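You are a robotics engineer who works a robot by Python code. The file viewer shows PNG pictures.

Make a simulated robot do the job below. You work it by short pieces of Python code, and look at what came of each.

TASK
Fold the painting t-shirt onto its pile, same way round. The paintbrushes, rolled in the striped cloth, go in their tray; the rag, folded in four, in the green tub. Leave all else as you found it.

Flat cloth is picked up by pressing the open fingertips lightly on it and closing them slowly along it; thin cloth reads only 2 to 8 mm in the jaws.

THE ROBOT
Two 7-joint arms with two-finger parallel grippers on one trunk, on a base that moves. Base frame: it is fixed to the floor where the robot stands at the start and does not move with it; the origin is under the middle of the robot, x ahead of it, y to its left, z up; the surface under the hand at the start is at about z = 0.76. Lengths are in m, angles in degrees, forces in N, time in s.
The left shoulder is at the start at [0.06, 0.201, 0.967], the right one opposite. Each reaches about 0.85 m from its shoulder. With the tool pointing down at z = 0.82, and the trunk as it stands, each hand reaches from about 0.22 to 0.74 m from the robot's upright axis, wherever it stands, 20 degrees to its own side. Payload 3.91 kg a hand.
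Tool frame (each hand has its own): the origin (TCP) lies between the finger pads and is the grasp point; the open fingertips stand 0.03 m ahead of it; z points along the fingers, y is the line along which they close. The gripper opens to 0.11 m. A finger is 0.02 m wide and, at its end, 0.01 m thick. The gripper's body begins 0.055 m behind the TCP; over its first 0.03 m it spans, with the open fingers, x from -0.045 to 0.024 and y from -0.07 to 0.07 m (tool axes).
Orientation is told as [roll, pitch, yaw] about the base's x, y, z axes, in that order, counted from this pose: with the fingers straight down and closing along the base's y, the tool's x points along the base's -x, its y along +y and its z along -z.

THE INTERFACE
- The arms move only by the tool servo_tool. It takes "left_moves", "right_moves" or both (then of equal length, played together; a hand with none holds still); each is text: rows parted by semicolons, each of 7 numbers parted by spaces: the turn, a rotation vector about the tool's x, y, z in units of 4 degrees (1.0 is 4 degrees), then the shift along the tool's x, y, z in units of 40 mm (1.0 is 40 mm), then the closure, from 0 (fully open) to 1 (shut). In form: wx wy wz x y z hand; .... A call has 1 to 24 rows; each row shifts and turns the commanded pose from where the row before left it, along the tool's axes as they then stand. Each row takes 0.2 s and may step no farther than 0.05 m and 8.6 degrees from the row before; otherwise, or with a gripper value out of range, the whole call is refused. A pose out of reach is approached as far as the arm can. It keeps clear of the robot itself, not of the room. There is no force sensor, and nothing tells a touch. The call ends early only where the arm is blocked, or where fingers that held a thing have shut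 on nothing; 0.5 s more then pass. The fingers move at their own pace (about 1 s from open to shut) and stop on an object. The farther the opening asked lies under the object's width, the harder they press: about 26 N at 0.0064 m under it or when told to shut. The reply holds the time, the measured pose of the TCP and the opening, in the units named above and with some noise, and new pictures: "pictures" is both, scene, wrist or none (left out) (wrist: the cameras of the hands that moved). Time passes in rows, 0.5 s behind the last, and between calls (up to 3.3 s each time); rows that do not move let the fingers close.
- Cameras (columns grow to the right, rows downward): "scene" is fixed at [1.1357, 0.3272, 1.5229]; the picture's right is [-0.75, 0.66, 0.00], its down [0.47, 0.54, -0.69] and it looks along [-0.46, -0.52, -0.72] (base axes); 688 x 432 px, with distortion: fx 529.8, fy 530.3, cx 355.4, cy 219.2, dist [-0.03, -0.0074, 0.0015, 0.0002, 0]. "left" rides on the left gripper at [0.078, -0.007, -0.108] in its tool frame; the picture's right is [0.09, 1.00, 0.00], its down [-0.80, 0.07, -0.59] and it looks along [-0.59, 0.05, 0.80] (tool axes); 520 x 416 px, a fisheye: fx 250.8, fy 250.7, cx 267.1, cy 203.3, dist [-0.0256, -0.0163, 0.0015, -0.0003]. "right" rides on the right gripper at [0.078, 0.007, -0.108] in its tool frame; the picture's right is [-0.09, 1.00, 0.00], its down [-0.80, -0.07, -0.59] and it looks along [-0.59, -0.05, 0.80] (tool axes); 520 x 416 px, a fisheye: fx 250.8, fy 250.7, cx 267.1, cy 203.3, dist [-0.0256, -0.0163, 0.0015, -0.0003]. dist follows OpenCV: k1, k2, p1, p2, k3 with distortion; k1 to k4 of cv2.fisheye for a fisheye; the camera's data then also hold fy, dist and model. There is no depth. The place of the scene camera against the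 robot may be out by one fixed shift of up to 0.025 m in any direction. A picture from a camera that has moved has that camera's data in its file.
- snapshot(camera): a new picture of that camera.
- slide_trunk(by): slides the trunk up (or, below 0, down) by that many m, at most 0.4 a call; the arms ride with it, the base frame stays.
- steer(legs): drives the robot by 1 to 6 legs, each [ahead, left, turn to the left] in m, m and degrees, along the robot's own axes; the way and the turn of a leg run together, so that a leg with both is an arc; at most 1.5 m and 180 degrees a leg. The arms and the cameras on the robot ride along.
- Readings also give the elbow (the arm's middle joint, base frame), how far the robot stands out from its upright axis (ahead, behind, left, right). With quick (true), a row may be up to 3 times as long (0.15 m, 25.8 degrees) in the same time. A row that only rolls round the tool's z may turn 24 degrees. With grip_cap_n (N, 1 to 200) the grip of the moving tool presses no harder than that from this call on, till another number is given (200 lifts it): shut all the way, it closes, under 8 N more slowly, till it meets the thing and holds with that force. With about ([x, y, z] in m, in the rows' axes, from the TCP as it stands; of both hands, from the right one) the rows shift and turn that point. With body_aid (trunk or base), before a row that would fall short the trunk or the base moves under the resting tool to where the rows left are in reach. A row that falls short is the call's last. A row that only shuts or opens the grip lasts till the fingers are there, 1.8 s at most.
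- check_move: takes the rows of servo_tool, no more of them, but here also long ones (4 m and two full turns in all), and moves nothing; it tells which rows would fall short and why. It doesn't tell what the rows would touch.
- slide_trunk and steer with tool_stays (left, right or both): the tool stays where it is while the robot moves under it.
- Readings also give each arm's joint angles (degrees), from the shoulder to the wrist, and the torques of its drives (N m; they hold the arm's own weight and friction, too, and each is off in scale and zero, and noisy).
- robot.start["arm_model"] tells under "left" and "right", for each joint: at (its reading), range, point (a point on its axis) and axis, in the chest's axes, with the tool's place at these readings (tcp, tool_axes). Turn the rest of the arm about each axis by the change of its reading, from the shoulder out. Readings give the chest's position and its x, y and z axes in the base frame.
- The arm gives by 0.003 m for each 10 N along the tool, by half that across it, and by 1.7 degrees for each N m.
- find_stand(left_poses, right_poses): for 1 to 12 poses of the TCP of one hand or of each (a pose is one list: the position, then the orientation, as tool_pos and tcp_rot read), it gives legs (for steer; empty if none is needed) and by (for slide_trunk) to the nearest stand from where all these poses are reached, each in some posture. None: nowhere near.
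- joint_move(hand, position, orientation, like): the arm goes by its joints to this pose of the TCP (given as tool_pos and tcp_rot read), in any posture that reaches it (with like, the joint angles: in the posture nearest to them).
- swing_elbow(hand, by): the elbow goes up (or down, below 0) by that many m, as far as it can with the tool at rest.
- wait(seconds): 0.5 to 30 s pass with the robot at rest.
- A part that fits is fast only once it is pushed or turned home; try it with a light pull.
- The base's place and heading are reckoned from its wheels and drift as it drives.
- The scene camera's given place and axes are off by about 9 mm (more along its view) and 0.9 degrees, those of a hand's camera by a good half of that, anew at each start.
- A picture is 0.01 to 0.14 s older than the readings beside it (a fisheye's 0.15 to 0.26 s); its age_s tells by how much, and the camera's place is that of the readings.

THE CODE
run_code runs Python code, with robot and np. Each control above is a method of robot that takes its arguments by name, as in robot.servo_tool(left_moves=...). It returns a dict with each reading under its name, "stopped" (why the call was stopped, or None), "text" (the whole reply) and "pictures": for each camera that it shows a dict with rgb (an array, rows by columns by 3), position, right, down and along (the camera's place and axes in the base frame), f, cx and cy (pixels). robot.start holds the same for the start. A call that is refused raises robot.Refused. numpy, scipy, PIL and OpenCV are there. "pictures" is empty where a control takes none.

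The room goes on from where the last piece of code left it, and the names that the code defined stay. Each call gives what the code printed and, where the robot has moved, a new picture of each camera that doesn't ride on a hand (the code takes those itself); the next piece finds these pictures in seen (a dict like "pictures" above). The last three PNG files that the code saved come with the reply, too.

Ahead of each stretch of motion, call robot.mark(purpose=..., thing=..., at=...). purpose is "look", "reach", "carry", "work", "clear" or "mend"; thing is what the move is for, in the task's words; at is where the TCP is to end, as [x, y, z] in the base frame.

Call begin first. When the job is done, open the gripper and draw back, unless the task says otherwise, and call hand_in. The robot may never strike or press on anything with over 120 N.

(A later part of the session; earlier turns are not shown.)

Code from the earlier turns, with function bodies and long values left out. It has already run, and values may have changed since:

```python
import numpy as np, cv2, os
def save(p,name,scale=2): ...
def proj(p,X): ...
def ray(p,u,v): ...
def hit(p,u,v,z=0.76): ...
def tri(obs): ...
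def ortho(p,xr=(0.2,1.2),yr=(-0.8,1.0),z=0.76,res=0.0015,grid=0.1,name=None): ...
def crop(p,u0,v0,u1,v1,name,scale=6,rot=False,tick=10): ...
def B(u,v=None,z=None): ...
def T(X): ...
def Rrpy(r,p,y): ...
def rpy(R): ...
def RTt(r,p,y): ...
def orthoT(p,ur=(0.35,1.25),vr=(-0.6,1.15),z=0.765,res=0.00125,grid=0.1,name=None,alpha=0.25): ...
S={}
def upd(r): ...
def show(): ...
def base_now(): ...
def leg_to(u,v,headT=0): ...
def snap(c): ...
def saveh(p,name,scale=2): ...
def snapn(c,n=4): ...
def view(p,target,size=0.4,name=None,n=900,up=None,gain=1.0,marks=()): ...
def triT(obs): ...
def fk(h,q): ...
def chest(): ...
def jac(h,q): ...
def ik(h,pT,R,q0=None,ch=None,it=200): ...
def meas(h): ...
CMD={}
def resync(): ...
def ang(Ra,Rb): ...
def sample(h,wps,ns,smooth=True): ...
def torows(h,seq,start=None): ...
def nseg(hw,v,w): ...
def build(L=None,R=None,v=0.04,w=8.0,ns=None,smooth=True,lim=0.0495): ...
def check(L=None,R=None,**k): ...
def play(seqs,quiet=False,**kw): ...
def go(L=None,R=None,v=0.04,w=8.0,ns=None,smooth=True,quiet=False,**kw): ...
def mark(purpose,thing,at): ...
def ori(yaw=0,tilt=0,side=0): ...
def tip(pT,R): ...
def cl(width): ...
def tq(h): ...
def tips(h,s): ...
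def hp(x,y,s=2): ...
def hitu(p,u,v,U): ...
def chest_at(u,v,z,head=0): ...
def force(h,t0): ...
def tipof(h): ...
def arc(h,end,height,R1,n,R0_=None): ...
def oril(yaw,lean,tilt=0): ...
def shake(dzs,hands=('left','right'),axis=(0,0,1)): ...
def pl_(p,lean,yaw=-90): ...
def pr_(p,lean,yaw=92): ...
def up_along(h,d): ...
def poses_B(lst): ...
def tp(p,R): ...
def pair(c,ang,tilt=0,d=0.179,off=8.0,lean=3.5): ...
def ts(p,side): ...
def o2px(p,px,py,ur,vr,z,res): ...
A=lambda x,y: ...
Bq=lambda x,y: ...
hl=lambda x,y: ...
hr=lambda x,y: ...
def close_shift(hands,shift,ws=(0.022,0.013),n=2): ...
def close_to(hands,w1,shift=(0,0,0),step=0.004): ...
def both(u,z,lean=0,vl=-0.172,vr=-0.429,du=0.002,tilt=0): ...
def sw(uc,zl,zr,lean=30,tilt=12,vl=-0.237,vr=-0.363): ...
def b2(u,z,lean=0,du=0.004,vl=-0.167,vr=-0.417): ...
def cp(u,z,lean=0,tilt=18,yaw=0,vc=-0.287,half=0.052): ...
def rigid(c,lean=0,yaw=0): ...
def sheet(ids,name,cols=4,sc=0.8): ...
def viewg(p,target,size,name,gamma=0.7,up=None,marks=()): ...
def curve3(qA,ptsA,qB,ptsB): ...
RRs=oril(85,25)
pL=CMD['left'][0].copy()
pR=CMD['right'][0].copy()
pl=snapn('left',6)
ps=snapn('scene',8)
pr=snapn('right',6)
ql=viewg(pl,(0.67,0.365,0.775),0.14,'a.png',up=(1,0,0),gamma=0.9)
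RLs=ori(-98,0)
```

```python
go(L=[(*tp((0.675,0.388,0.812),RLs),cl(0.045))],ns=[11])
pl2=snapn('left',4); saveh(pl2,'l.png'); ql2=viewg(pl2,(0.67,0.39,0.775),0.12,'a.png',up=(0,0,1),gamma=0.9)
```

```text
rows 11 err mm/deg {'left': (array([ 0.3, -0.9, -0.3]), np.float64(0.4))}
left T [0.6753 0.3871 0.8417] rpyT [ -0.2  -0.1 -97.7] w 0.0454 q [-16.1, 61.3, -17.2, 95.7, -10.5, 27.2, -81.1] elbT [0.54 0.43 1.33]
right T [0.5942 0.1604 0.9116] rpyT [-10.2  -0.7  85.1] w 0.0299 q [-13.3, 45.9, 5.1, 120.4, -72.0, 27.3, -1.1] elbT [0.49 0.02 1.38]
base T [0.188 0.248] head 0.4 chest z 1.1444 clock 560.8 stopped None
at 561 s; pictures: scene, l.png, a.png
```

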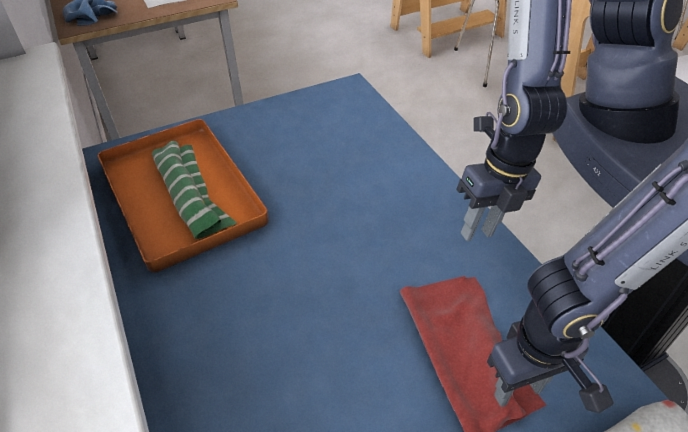

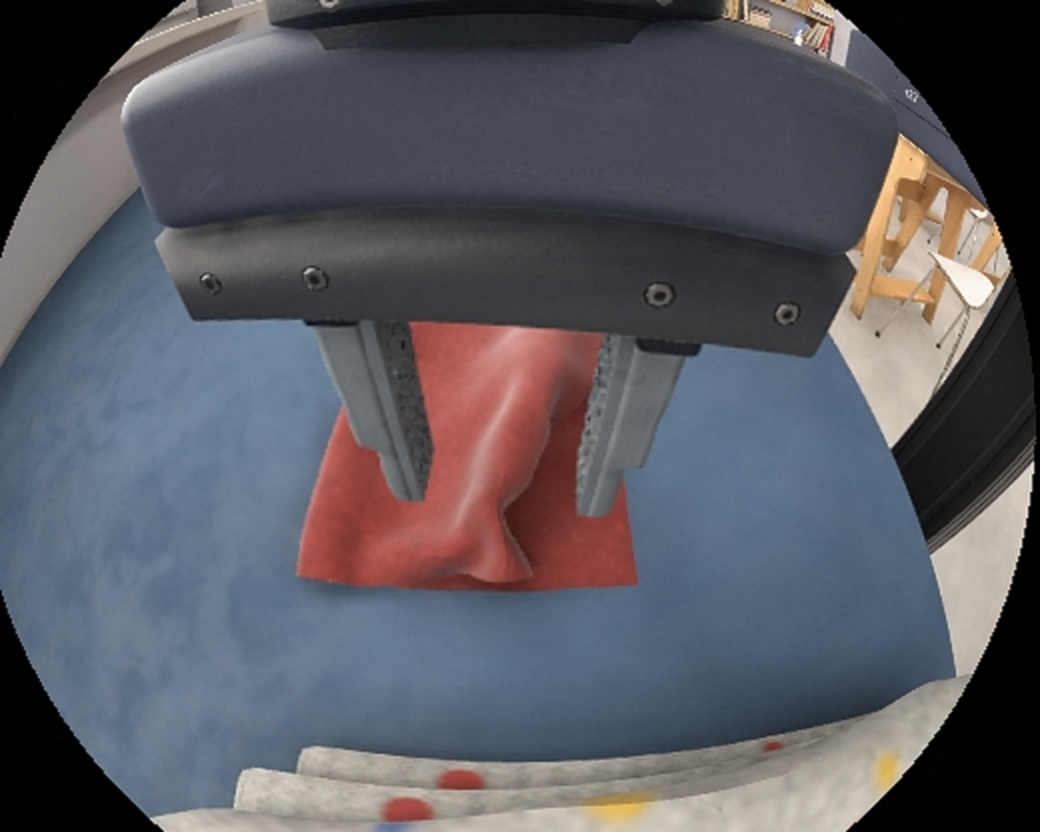

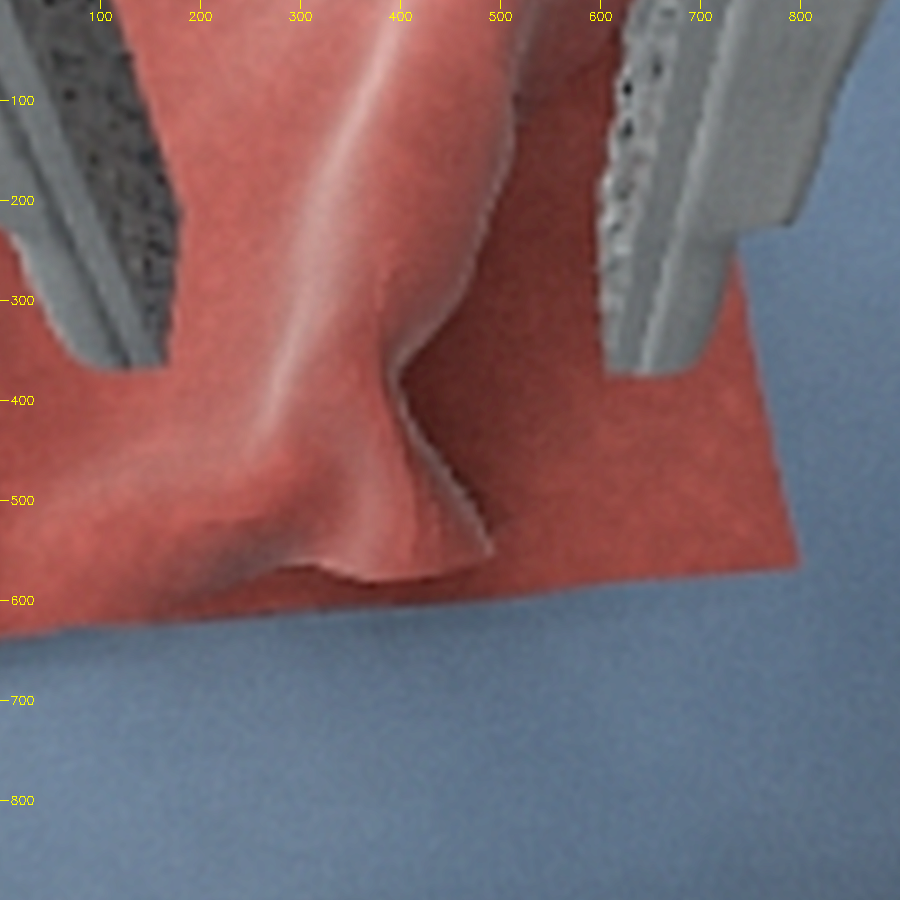

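```python
for n,a,b in [('tip',(185,487),(492,552)),('notch',(310,452),(392,375)),('bump',(152,420),(380,580)),('side notch',(220,310),(300,562)),('Z',(190,705),(800,565))]:
    print(n,triT([(ql,*a),(ql2,*b)]))
print('hem')
for o in curve3(ql,[(220,473),(260,460),(310,452),(360,468),(420,505),(500,535),(600,563),(690,585),(730,635)],ql2,[(492,552),(460,480),(420,425),(392,375),(440,325),(470,280),(500,180),(515,110),(525,20)]): print(o)
print('side')
for o in curve3(ql,[(165,465),(152,420),(170,380),(200,350),(218,310),(215,250),(200,210)],ql2,[(492,552),(440,572),(380,580),(340,575),(300,562),(260,568),(200,595),(150,617),(50,630)]): print(o)
ql3=viewg(pl2,(0.672,0.39,0.778),0.06,'a.png',up=(0,0,1),gamma=0.8)
```

```text
tip (array([0.6665, 0.4059, 0.7781]), array([0.0002, 0.0002]))
notch (array([0.6764, 0.3873, 0.7943]), array([0.0005, 0.0005]))
bump (array([0.6802, 0.4101, 0.7868]), array([0.0011, 0.0011]))
side notch (array([0.6915, 0.4   , 0.7669]), array([0.0003, 0.0003]))
Z (array([0.6232, 0.4078, 0.7619]), array([0.0003, 0.0003]))
hem
(array([0.6679, 0.4005, 0.7765]), array([0., 0.]))
(array([0.6691, 0.3944, 0.774 ]), array([0., 0.]))
(array([0.6761, 0.3871, 0.7946]), array([0.0001, 0.0001]))
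(array([0.6714, 0.3797, 0.7881]), array([0., 0.]))
(array([0.6647, 0.3707, 0.7858]), array([0.0001, 0.0001]))
(array([0.6597, 0.3586, 0.7862]), array([0.0001, 0.0001]))
(array([0.6545, 0.3431, 0.786 ]), array([0., 0.]))
(array([0.6507, 0.329 , 0.786 ]), array([0.0004, 0.0004]))
(array([0.6463, 0.3244, 0.7848]), array([0.0052, 0.0052]))
side
(array([0.671 , 0.4084, 0.7818]), array([0., 0.]))
(array([0.6784, 0.4098, 0.7837]), array([0., 0.]))
(array([0.6828, 0.4073, 0.7774]), array([0., 0.]))
(array([0.685 , 0.4032, 0.7668]), array([0., 0.]))
(array([0.691 , 0.4002, 0.7656]), array([0., 0.]))
(array([0.7001, 0.4003, 0.7642]), array([0.0001, 0.0001]))
(array([0.7063, 0.4024, 0.7642]), array([0.0001, 0.0001]))
at 561 s; pictures: a.png
```

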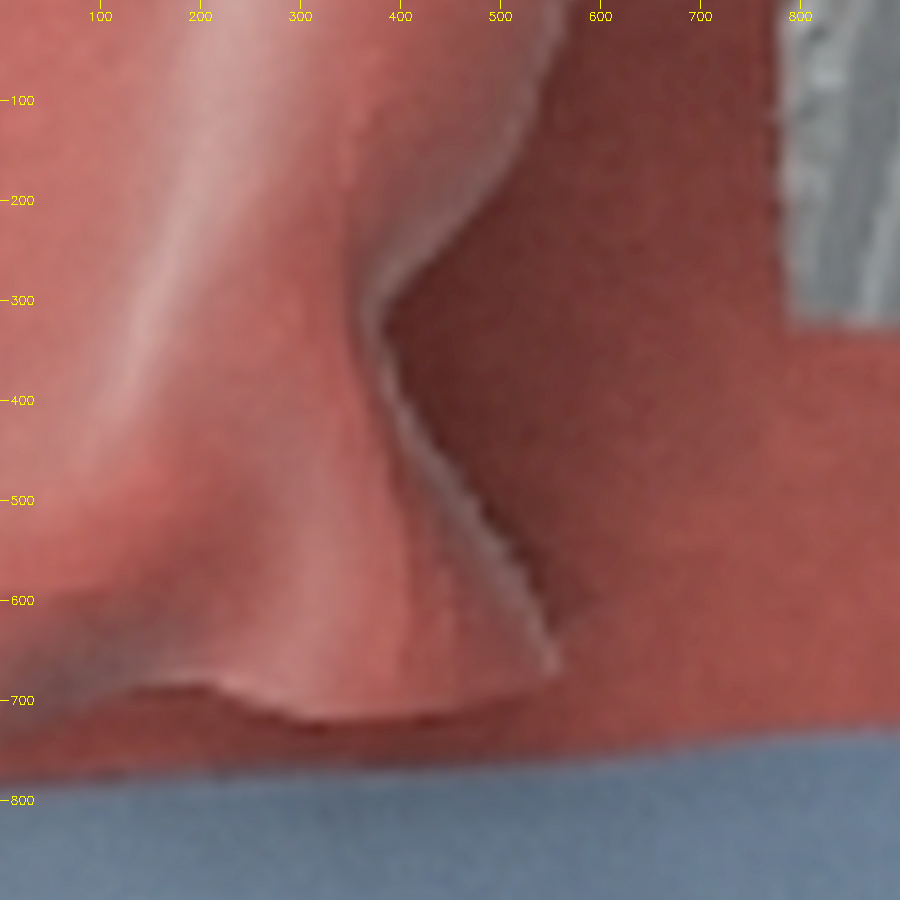

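```python
go(L=[(*tp((0.678,0.388,0.773),RLs),cl(0.042))],ns=[3])
go(L=[(None,None,cl(0.026)),(None,None,cl(0.014)),(None,None,1.0)],ns=[2,2,1],smooth=False,quiet=True); print(S['left_width'])
pl=snap('left'); saveh(pl,'l0.png')
if S['left_width']>0.0015:
    mark('mend','rag',tip((0.678,0.39,0.803),RLs))
    go(L=[(*tp((0.678,0.391,0.803),RLs),None)],ns=[4])
pl=snap('left'); pr=snapn('right',3); saveh(pl,'l.png'); viewg(pr,(0.66,0.33,0.785),0.2,'c.png',up=(0,0,1),gamma=0.9)
```

```text
rows 3 err mm/deg {'left': (array([ 0.6, -0.4, -0.8]), np.float64(0.4))}
left T [0.6786 0.3876 0.8022] rpyT [ -0.3  -0.1 -97.8] w 0.0426 q [-14.6, 67.2, -17.7, 92.5, -8.6, 24.2, -82.8] elbT [0.55 0.42 1.29]
right T [0.5943 0.1604 0.9116] rpyT [-10.2  -0.7  85.1] w 0.0299 q [-13.2, 45.7, 5.3, 120.5, -71.7, 27.5, -1.4] elbT [0.49 0.02 1.38]
base T [0.188 0.248] head 0.4 chest z 1.1432 clock 561.8 stopped None
0.0046
rows 4 err mm/deg {'left': (array([-0. , -1.1, -0.4]), np.float64(0.2))}
left T [0.678  0.3899 0.8326] rpyT [  0.    0.1 -97.8] w 0.003 q [-16.1, 62.6, -18.0, 95.0, -9.2, 26.4, -82.4] elbT [0.54 0.43 1.32]
right T [0.5943 0.1604 0.9115] rpyT [-10.2  -0.7  85.1] w 0.0299 q [-13.2, 45.7, 5.3, 120.4, -71.7, 27.5, -1.4] elbT [0.49 0.02 1.38]
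base T [0.188 0.248] head 0.4 chest z 1.1432 clock 570.2 stopped None
at 570 s; pictures: scene, l0.png, l.png, c.png
```

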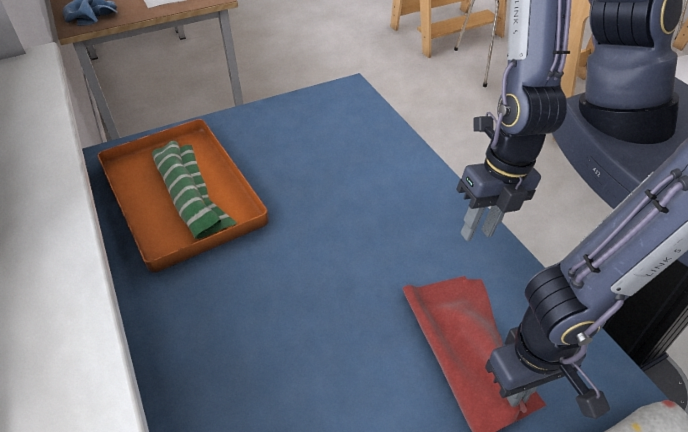

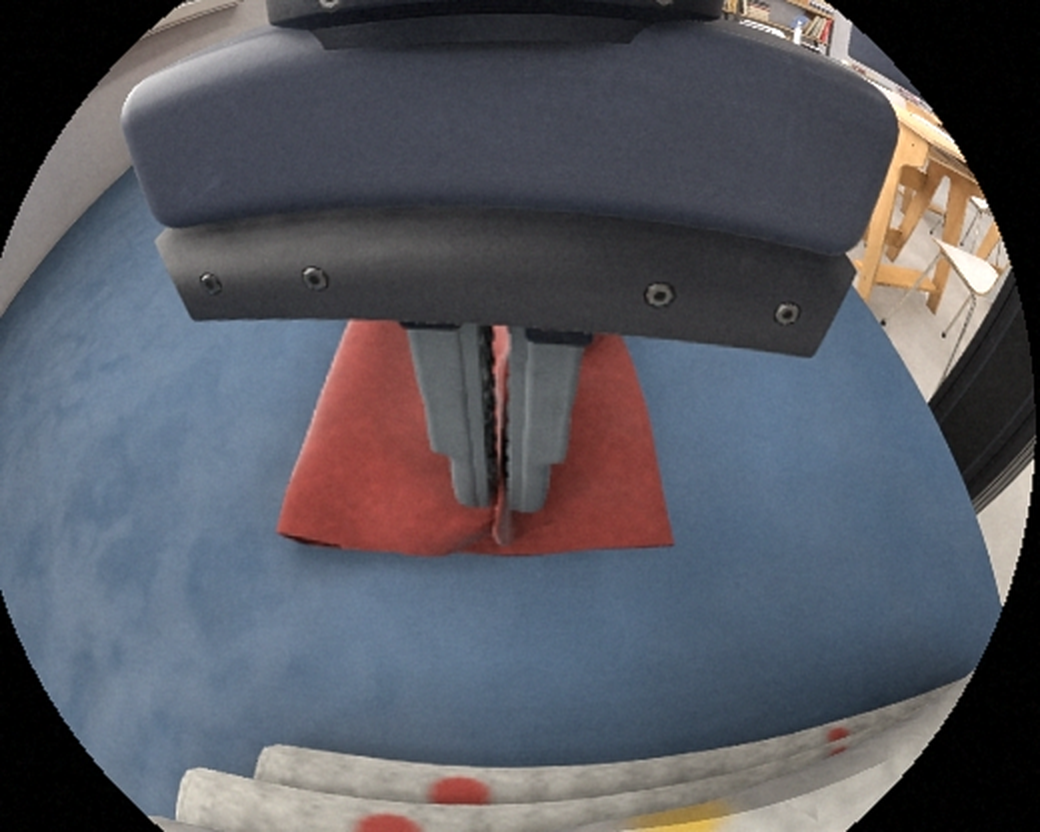

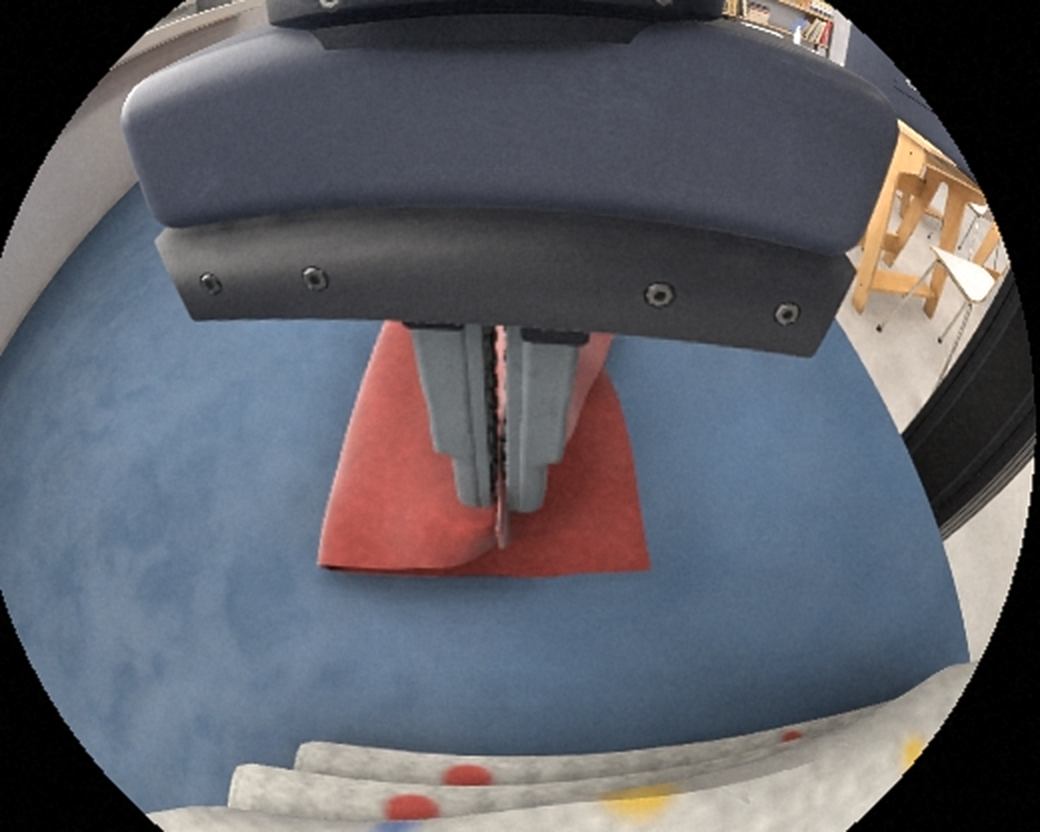

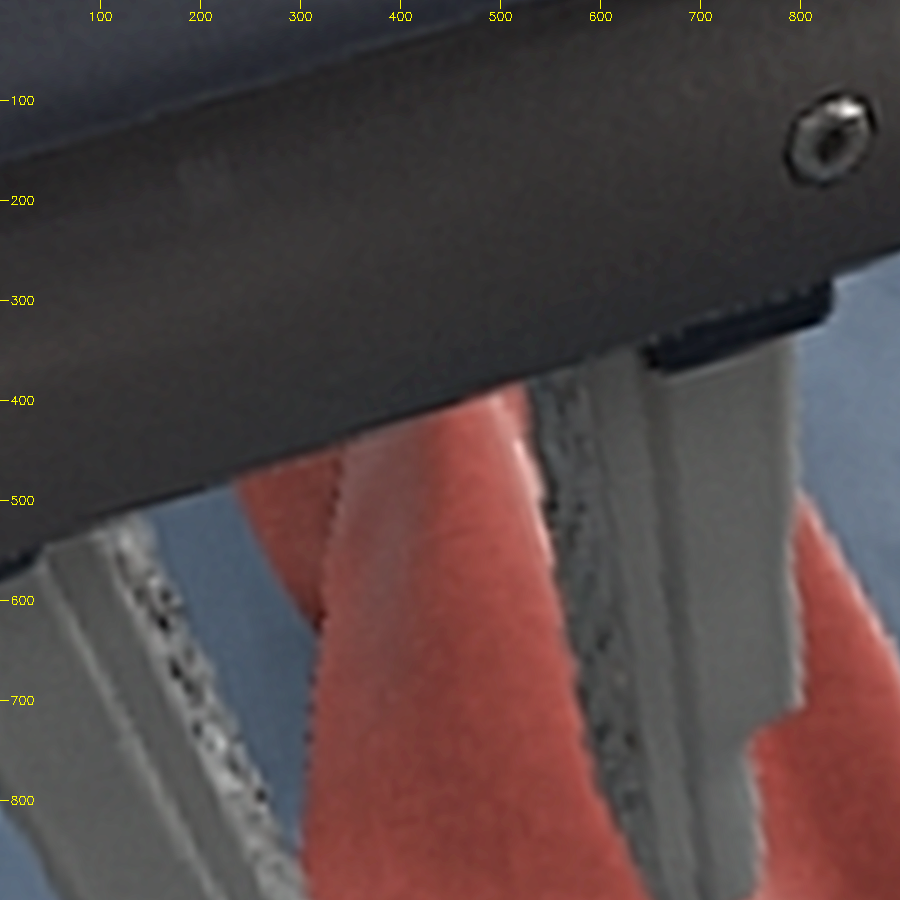

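```python
pl=snapn('left',5); ps=snapn('scene',8)
ql4=viewg(pl,(0.675,0.40,0.795),0.07,'a.png',up=(0,0,1),gamma=0.8)
a=orthoT(pl,(0.54,0.80),(0.2,0.46),z=0.763,res=0.0003,grid=0.02,name='b.png',alpha=0.2)
qs=viewg(ps,(0.66,0.385,0.79),0.14,'c.png',up=(0,0,1),gamma=0.9)
```

```text
at 570 s; pictures: a.png, b.png, c.png
```

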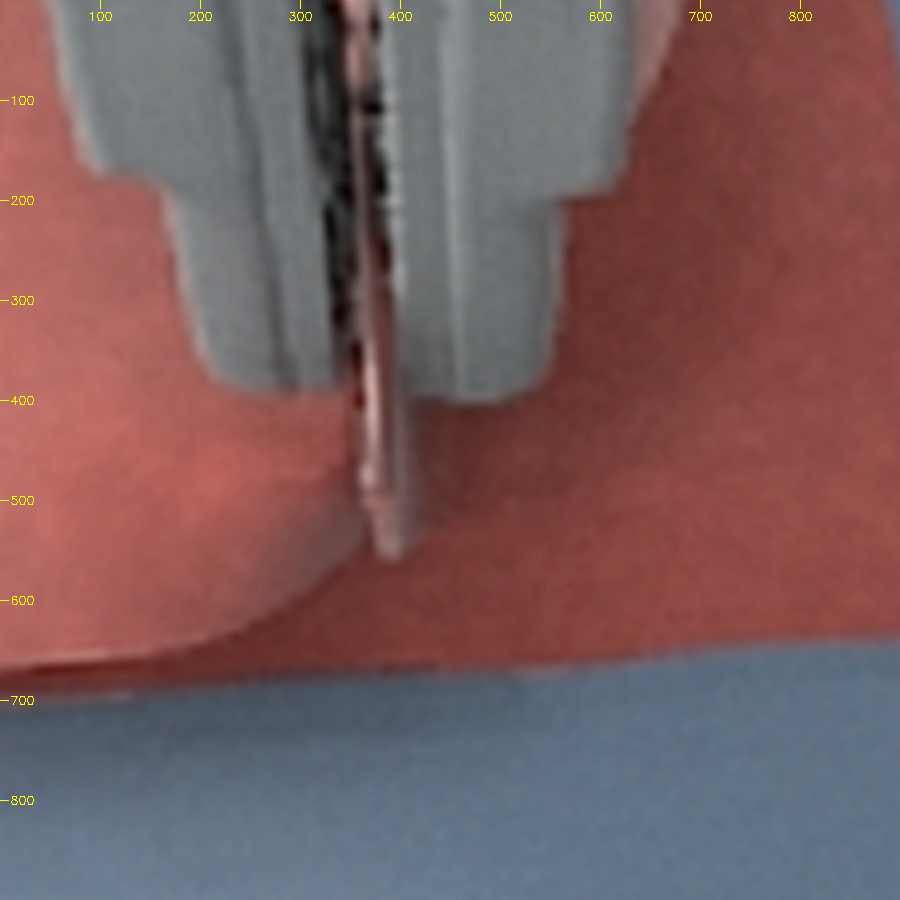

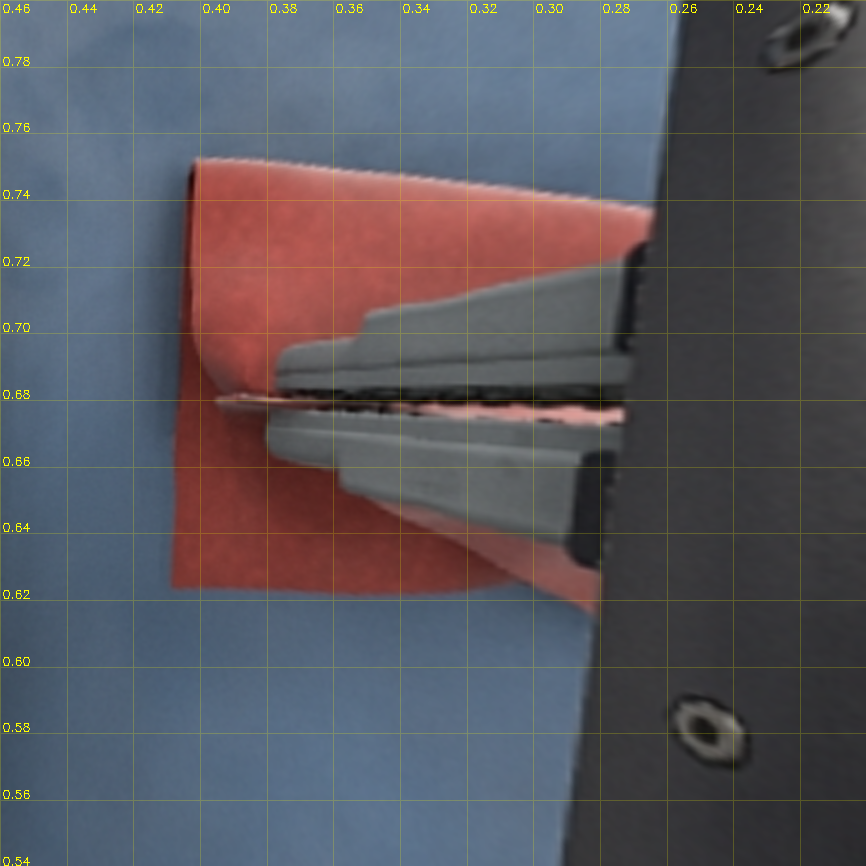

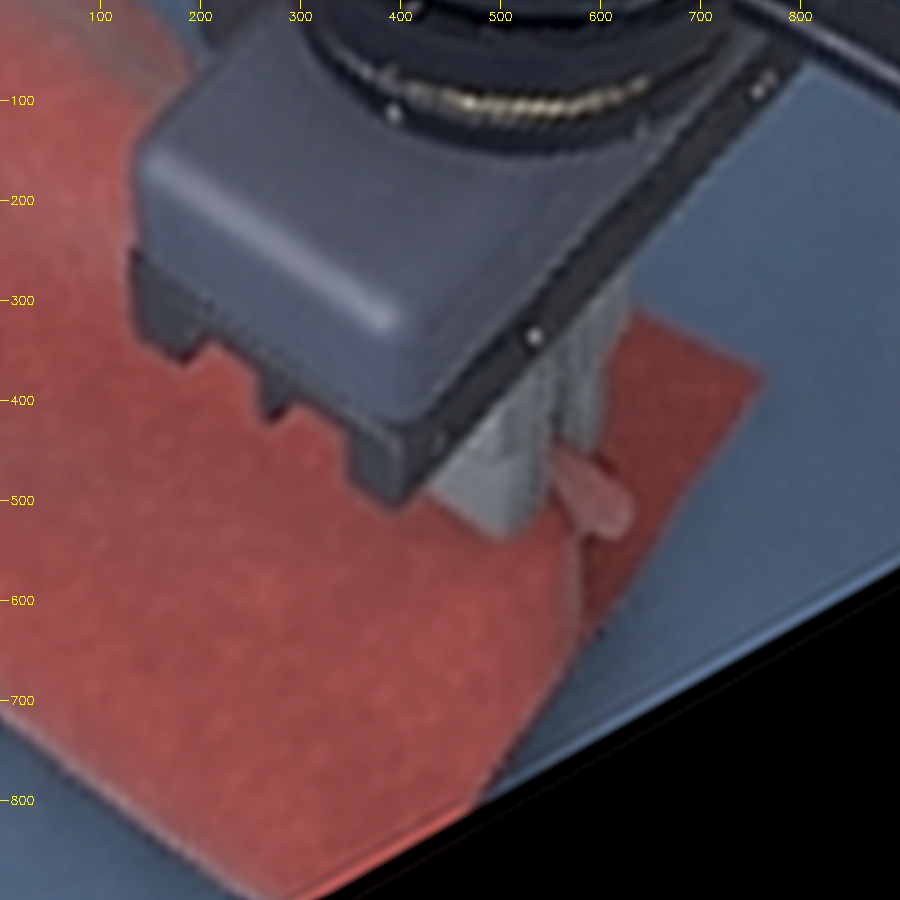

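```python
mark('clear','rag',tip((0.678,0.391,0.82),RLs))
go(L=[(None,None,cl(0.05)),(*tp((0.678,0.391,0.82),RLs),cl(0.05))],ns=[3,2],smooth=False)
pl=snapn('left',4); ps=snapn('scene',4)
saveh(pl,'l.png'); a=orthoT(pl,(0.54,0.80),(0.2,0.46),z=0.765,res=0.0003,grid=0.02,name='b.png',alpha=0.2)
```

```text
rows 5 err mm/deg {'left': (array([-0. , -1.6, -0.8]), np.float64(0.4))}
left T [0.678  0.3894 0.8492] rpyT [  0.3   0.  -97.8] w 0.0501 q [-16.8, 60.1, -18.0, 96.0, -9.5, 27.6, -82.3] elbT [0.53 0.43 1.33]
right T [0.5942 0.1604 0.9115] rpyT [-10.2  -0.7  85.1] w 0.0299 q [-13.2, 45.7, 5.3, 120.4, -71.7, 27.5, -1.4] elbT [0.49 0.02 1.38]
base T [0.188 0.248] head 0.4 chest z 1.1432 clock 572.5 stopped None
at 573 s; pictures: scene, l.png, b.png
```

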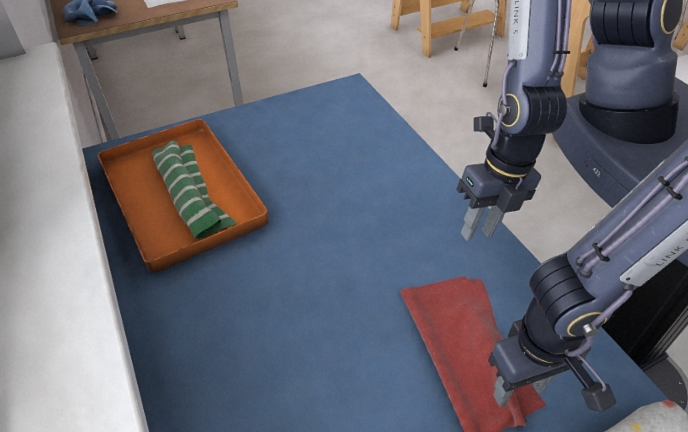

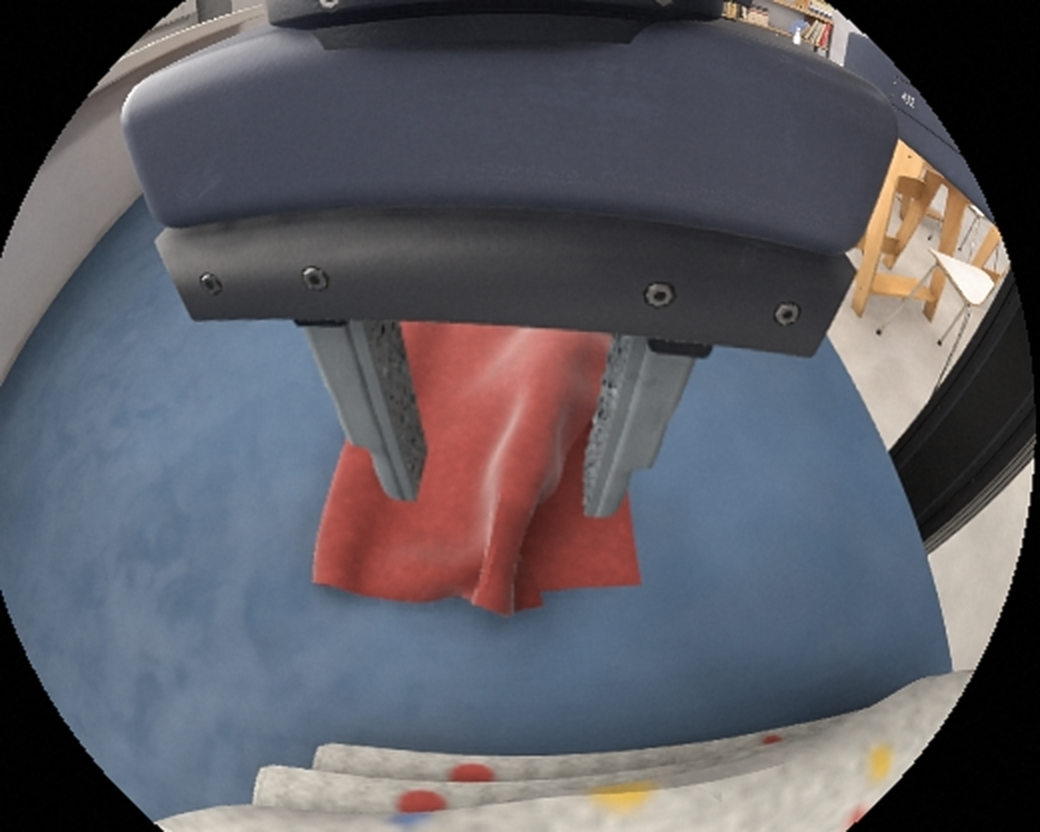

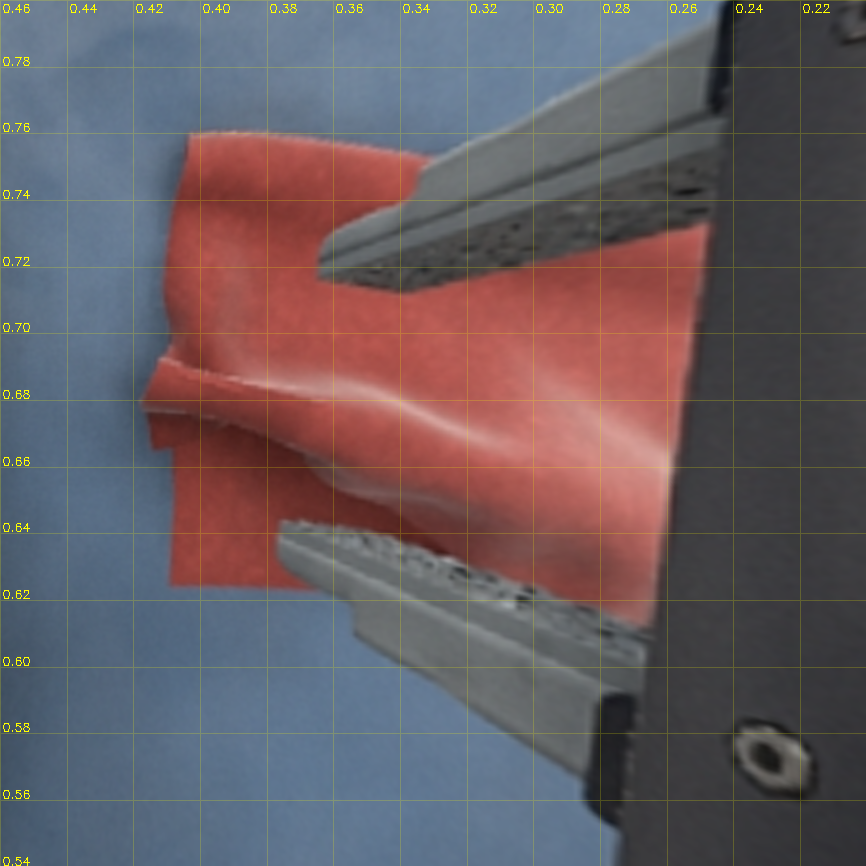

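```python
def duo(c,a,d=0.043,tilt=13,lean=0):
    """fingertip poses of both hands on a line through c; a: direction left->right hand"""
    e=np.array([np.cos(np.radians(a)),np.sin(np.radians(a)),0]); c=np.array(c,float)
    return tp(c-d*e,oril(a,lean,tilt)),tp(c+d*e,oril(a+180,lean,tilt))
c0=np.array([0.677,0.278,0.0])
ws=[duo(c0+[0,0,0.85],-55,0.085,10),duo(c0+[0,0,0.815],-9,0.048),duo(c0+[0,0,0.762],-9),duo(c0+[0,0,0.90],-9),duo(c0+[0.04,0,0.98],-50),duo(c0+[0.10,0,1.0],-90,lean=20)]
L=[(*w[0],cl(0.056)) for w in ws]; R=[(*w[1],cl(0.056)) for w in ws]
r=check(L=L[:3],R=R[:3]); print(r['text'][:400])
for h,W in (('left',L),('right',R)):
    q=None
    for p_,R_,_ in W: q,e=ik(h,p_,R_,q); print(h,q,e)
    for z in (1.144,1.06):
        q2=q
        for cc,le in [((0.95,0.972,1.0),25),((1.07,0.972,0.89),48),((1.03,0.972,0.825),36),((0.985,0.972,0.775),22)]:
            p_,R_=duo(cc,-90,lean=le)[0 if h=='left' else 1]; q2,e=ik(h,p_,R_,q2,ch=chest_at(0.335,0.73,z,0)); print('  tub',z,cc,q2,e)
```

```text
rows [6, 6, 2] | every row is in reach
every row is in reach
left [-23.   52.4 -19.4 112.2  10.7  13.8 -55.2] 0.0
left [-42.5  66.6 -27.4 110.2  39.7   4.8 -19.6] 0.0002
left [-35.7  73.9 -22.1 105.4  39.5  -1.  -21.2] 0.0001
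left [-55.7  57.9 -41.1 112.   38.2  19.5 -16.3] 0.0002
left [-40.9  44.1 -34.6  99.9  19.1  37.3 -50.8] 0.0
left [-26.6  43.5 -20.9  90.7   8.2  30.  -89.1] 0.0001
  tub 1.144 (0.95, 0.972, 1.0) [   6.1   37.8  -10.5   84.    11.8   34.2 -118.6] 0.0
  tub 1.144 (1.07, 0.972, 0.89) [  27.9   63.5   18.5   69.7   14.9    4.9 -144.7] 0.0001
  tub 1.144 (1.03, 0.972, 0.825) [  22.3   65.9    5.8   68.7   17.5   12.  -138.2] 0.0001
  tub 1.144 (0.985, 0.972, 0.775) [  16.2   69.5   -6.8   65.7   18.1   23.7 -128.9] 0.0002
  tub 1.06 (0.95, 0.972, 1.0) [  -1.    31.5  -16.2   79.1   10.8   45.8 -114.1] 0.0001
  tub 1.06 (1.07, 0.972, 0.89) [  20.2   52.5    9.5   72.5   22.4   11.3 -142.1] 0.0
  tub 1.06 (1.03, 0.972, 0.825) [  15.4   55.2   -1.4   73.2   22.2   18.1 -135.4] 0.0001
  tub 1.06 (0.985, 0.972, 0.775) [  10.2   59.   -11.9   71.3   20.4   29.3 -126.7] 0.0001
right [  7.1  70.2  31.6  75.6 -49.8  58.1 -82.2] 0.0
right [  -1.1   85.3   36.9   56.5  -54.6   73.1 -125.4] 0.0001
right [  -0.5   91.1   35.    53.6  -56.5   69.2 -126.4] 0.0
right [  -2.3   76.2   40.    61.1  -51.3   79.2 -123.1] 0.0
right [  1.   64.4  39.3  64.3 -42.1  76.5 -89. ] 0.0
right [ -1.3  48.7  26.7  87.7 -52.2  40.6 -39.8] 0.0
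  tub 1.144 (0.95, 0.972, 1.0) [-26.9  72.1  23.8  54.1 -55.8  49.8 -30.4] 0.0001
  tub 1.144 (1.07, 0.972, 0.89) [-28.   94.    6.4  33.9 -74.   25.9 -17.2] 0.0001
  tub 1.144 (1.03, 0.972, 0.825) [-24.7  98.3  15.5  32.3 -66.2  31.6 -29.1] 0.0002
  tub 1.144 (0.985, 0.972, 0.775) [-22.3 103.6  25.4  26.4 -57.6  41.8 -42.2] 0.0001
  tub 1.06 (0.95, 0.972, 1.0) [-29.   67.5  27.1  47.8 -52.4  60.  -35.8] 0.0001
  tub 1.06 (1.07, 0.972, 0.89) [-28.7  84.7  11.2  38.5 -71.2  31.6 -23.5] 0.0002
  tub 1.06 (1.03, 0.972, 0.825) [-25.8  87.8  17.4  39.5 -64.6  36.6 -30. ] 0.0002
  tub 1.06 (0.985, 0.972, 0.775) [-23.1  92.   24.9  36.4 -56.6  45.7 -38.9] 0.0
at 573 s; pictures: scene
```

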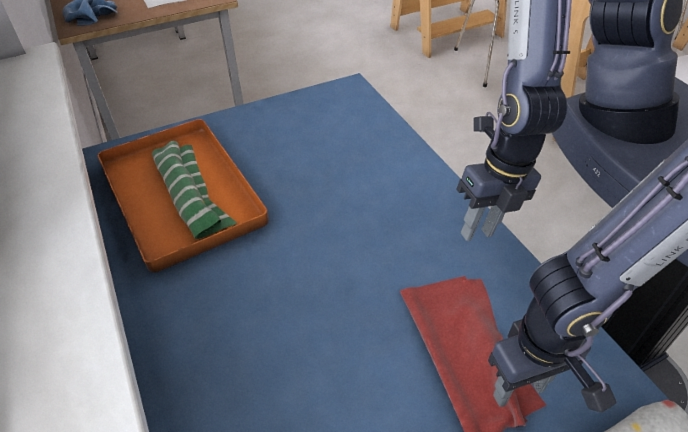

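```python
mark('reach','rag',ws[2][0][0])
go(L=L[:2],R=R[:2],ns=[7,7])
pl=snapn('left',4); pr=snapn('right',4); ps=snap('scene')
a=orthoT(pl,(0.54,0.82),(0.10,0.46),z=0.766,res=0.0004,grid=0.02,name='a.png',alpha=0.2)
b=orthoT(pr,(0.54,0.82),(0.10,0.46),z=0.766,res=0.0004,grid=0.02,name='b.png',alpha=0.2)
saveh(pl,'l.png')
```

```text
rows 14 err mm/deg {'left': (array([-0.2, -1.8, -0.3]), np.float64(0.3)), 'right': (array([-0.3,  0.8, -0. ]), np.float64(0.3))}
left T [0.6228 0.2848 0.8439] rpyT [  0.1 -13.1  -8.8] w 0.0562 q [-42.8, 66.5, -27.2, 110.4, 37.5, 4.5, -17.0] elbT [0.48 0.3  1.34]
right T [0.7307 0.2702 0.8442] rpyT [ 1.000e-01 -1.310e+01  1.712e+02] w 0.0558 q [-2.1, 84.8, 35.1, 56.7, -52.8, 72.5, -125.9] elbT [0.59 0.05 1.18]
base T [0.188 0.248] head 0.4 chest z 1.1432 clock 575.8 stopped None
at 576 s; pictures: scene, a.png, b.png, l.png
```

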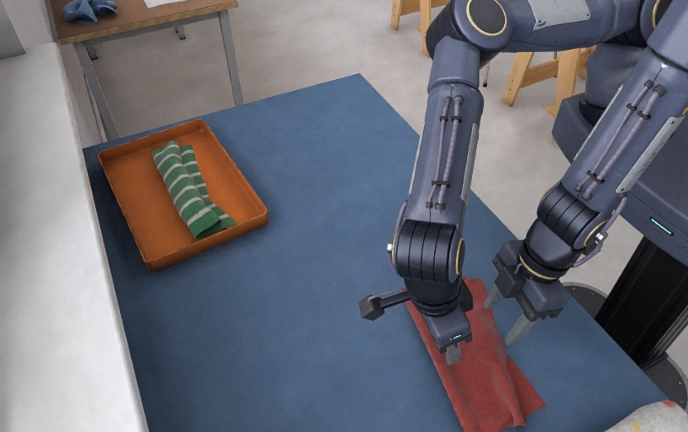

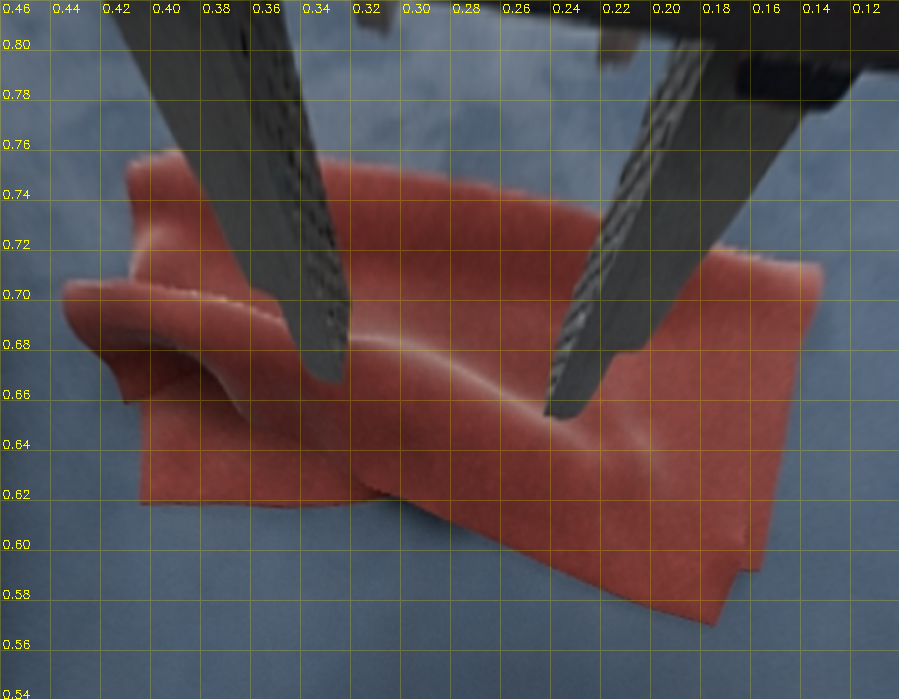

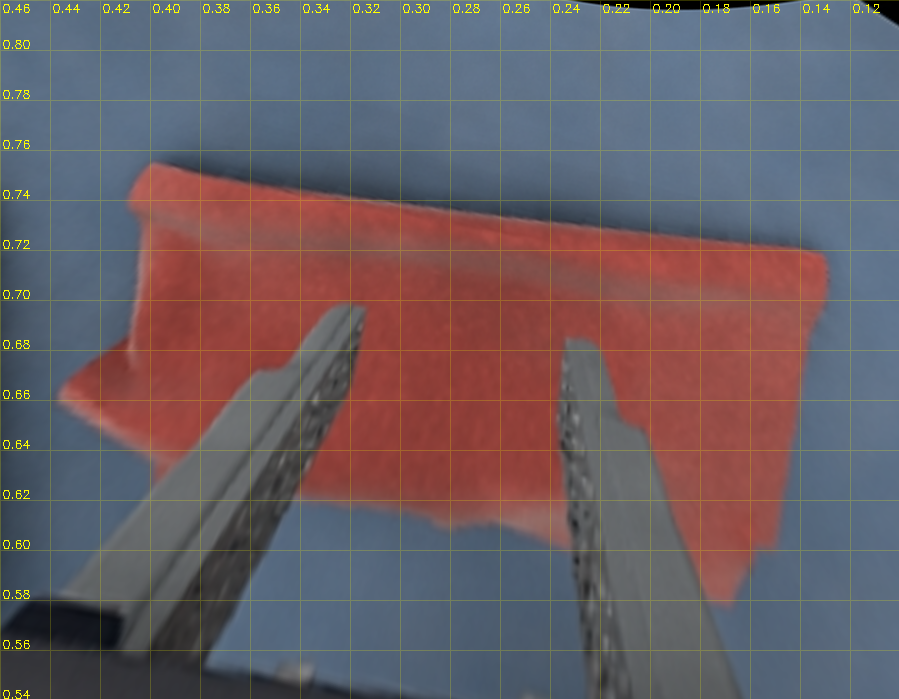

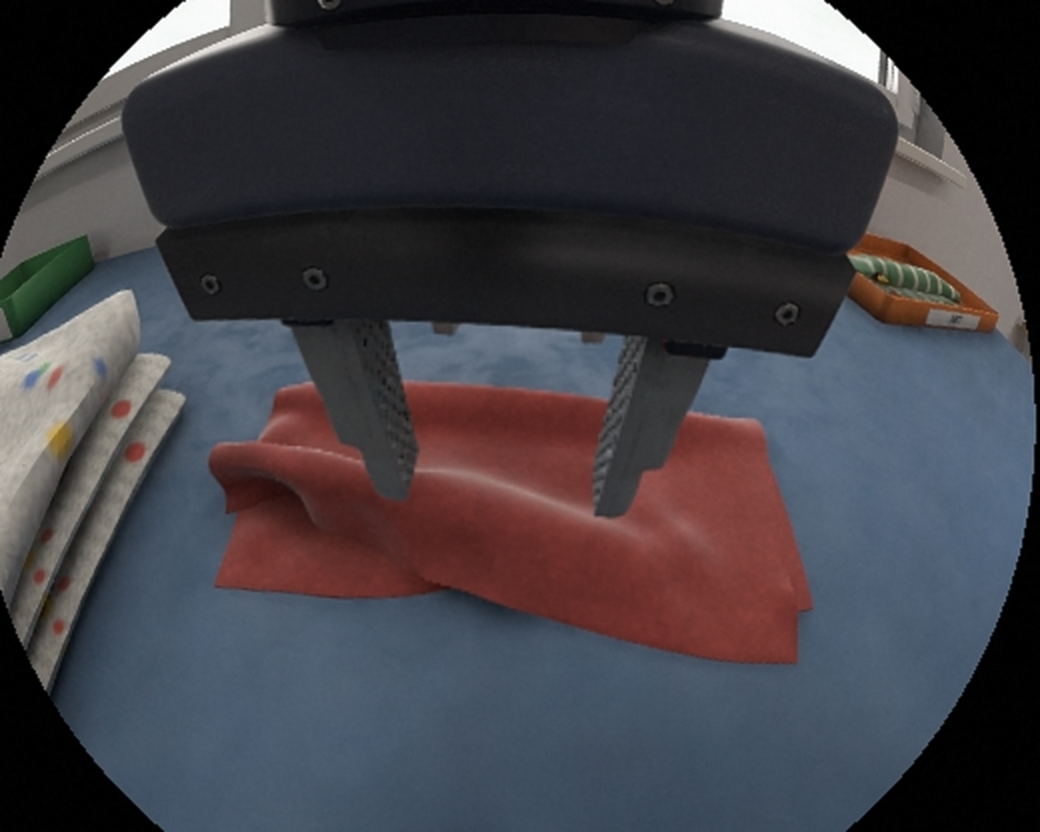

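```python
c0=np.array([0.6765,0.2797,0.0]); A0=-10
wl_,wr_=duo(c0+[0,0,0.7615],A0,0.0425)
wl1,wr1=duo(c0+[0,0,0.778],A0,0.0435)
go(L=[(*wl1,cl(0.058)),(*wl_,cl(0.058))],R=[(*wr1,cl(0.058)),(*wr_,cl(0.058))],ns=[3,3])
close_to(['left','right'],0.032,(0,0,0))
pl=snap('left'); pr=snap('right'); saveh(pl,'l.png'); saveh(pr,'r.png')
```

```text
rows 6 err mm/deg {'left': (array([-0. , -1.2,  2.9]), np.float64(0.1)), 'right': (array([-0.4,  2. ,  2.6]), np.float64(0.4))}
left T [0.628  0.287  0.7936] rpyT [  0.1 -13.1 -10. ] w 0.0566 q [-35.3, 73.3, -21.9, 105.8, 35.6, -1.2, -18.8] elbT [0.52 0.31 1.3 ]
right T [0.7246 0.2731 0.7933] rpyT [-1.000e-01 -1.270e+01  1.703e+02] w 0.0573 q [-1.1, 90.6, 34.3, 54.5, -55.7, 68.4, -125.1] elbT [0.59 0.05 1.14]
base T [0.188 0.248] head 0.4 chest z 1.1435 clock 577.6 stopped None
widths 0.0314 0.0306
at 581 s; pictures: scene, l.png, r.png
```

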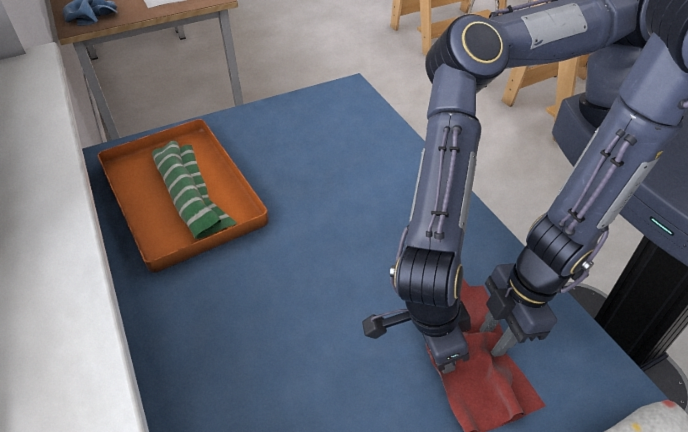

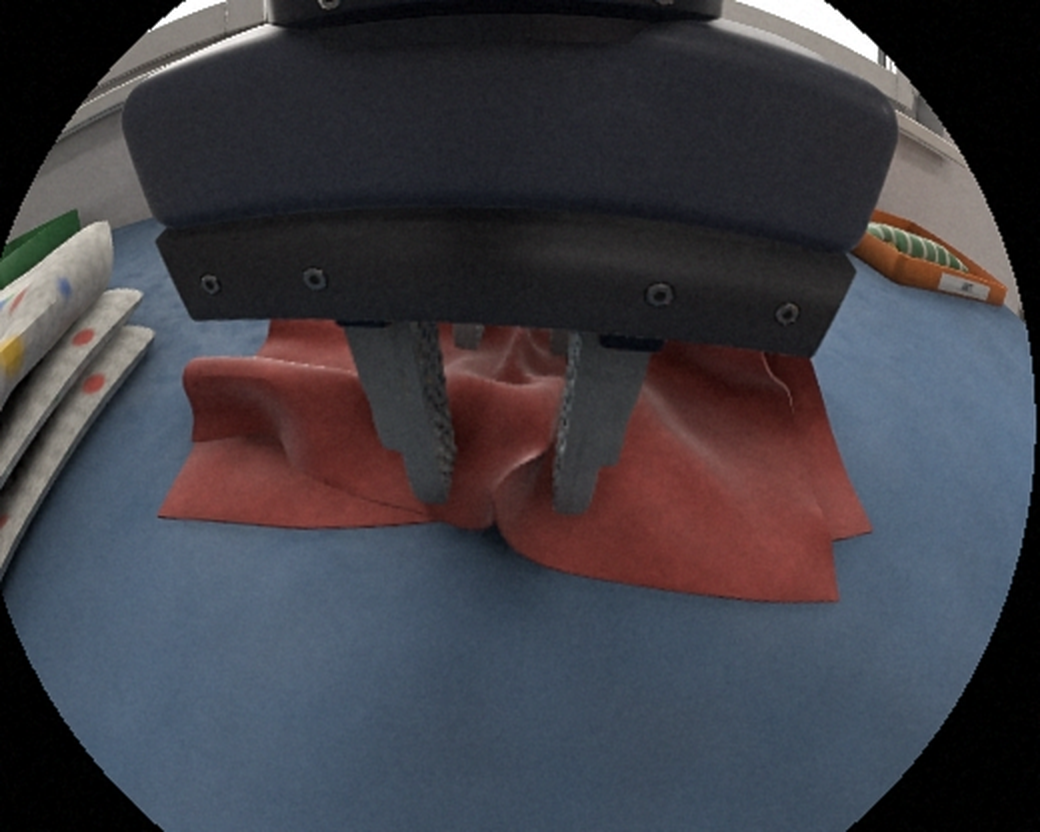

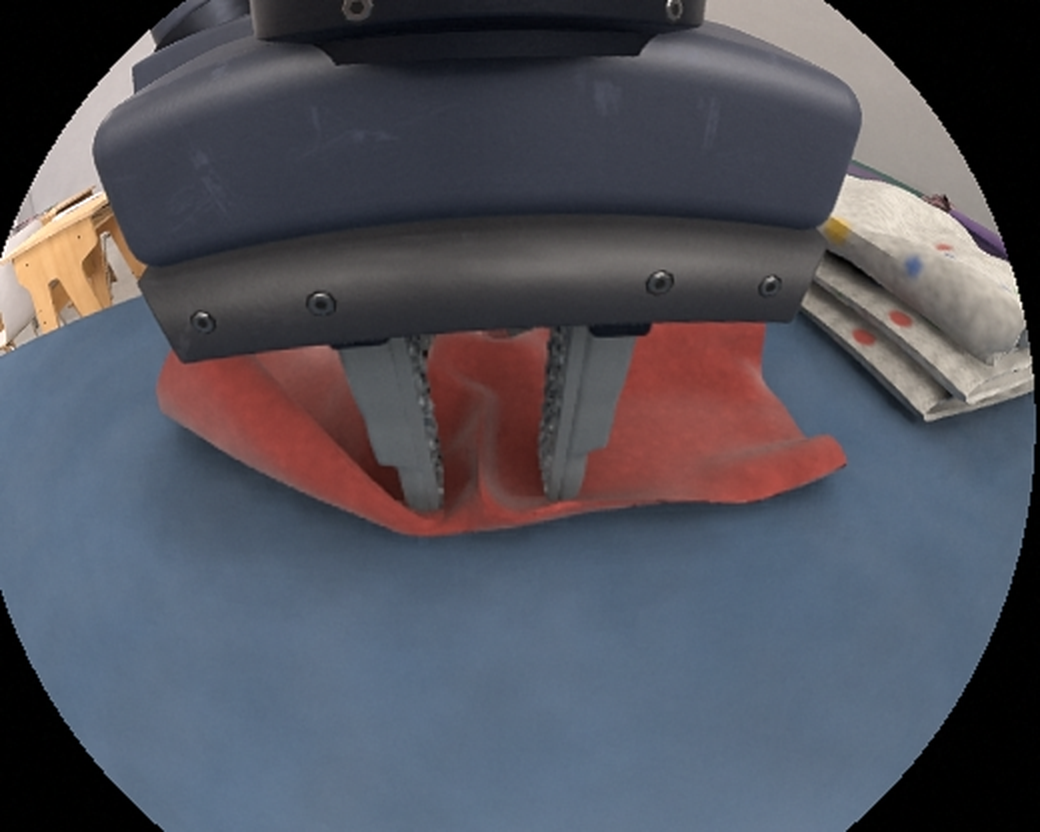

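```python
pl=snapn('left',3); pr=snapn('right',3); ps=snapn('scene',4)
a=orthoT(pl,(0.54,0.82),(0.10,0.46),z=0.766,res=0.0004,grid=0.02,name='a.png',alpha=0.2)
viewg(pr,(0.725,0.272,0.77),0.12,'b.png',up=(0,0,1),gamma=0.8)
viewg(ps,(0.68,0.28,0.77),0.3,'c.png',up=(0,0,1),gamma=0.8)
print(tipof('left'),tipof('right'))
```

```text
[0.63464567 0.28708005 0.7616    ] [0.71835433 0.27231995 0.7616    ]
at 581 s; pictures: a.png, b.png, c.png
```

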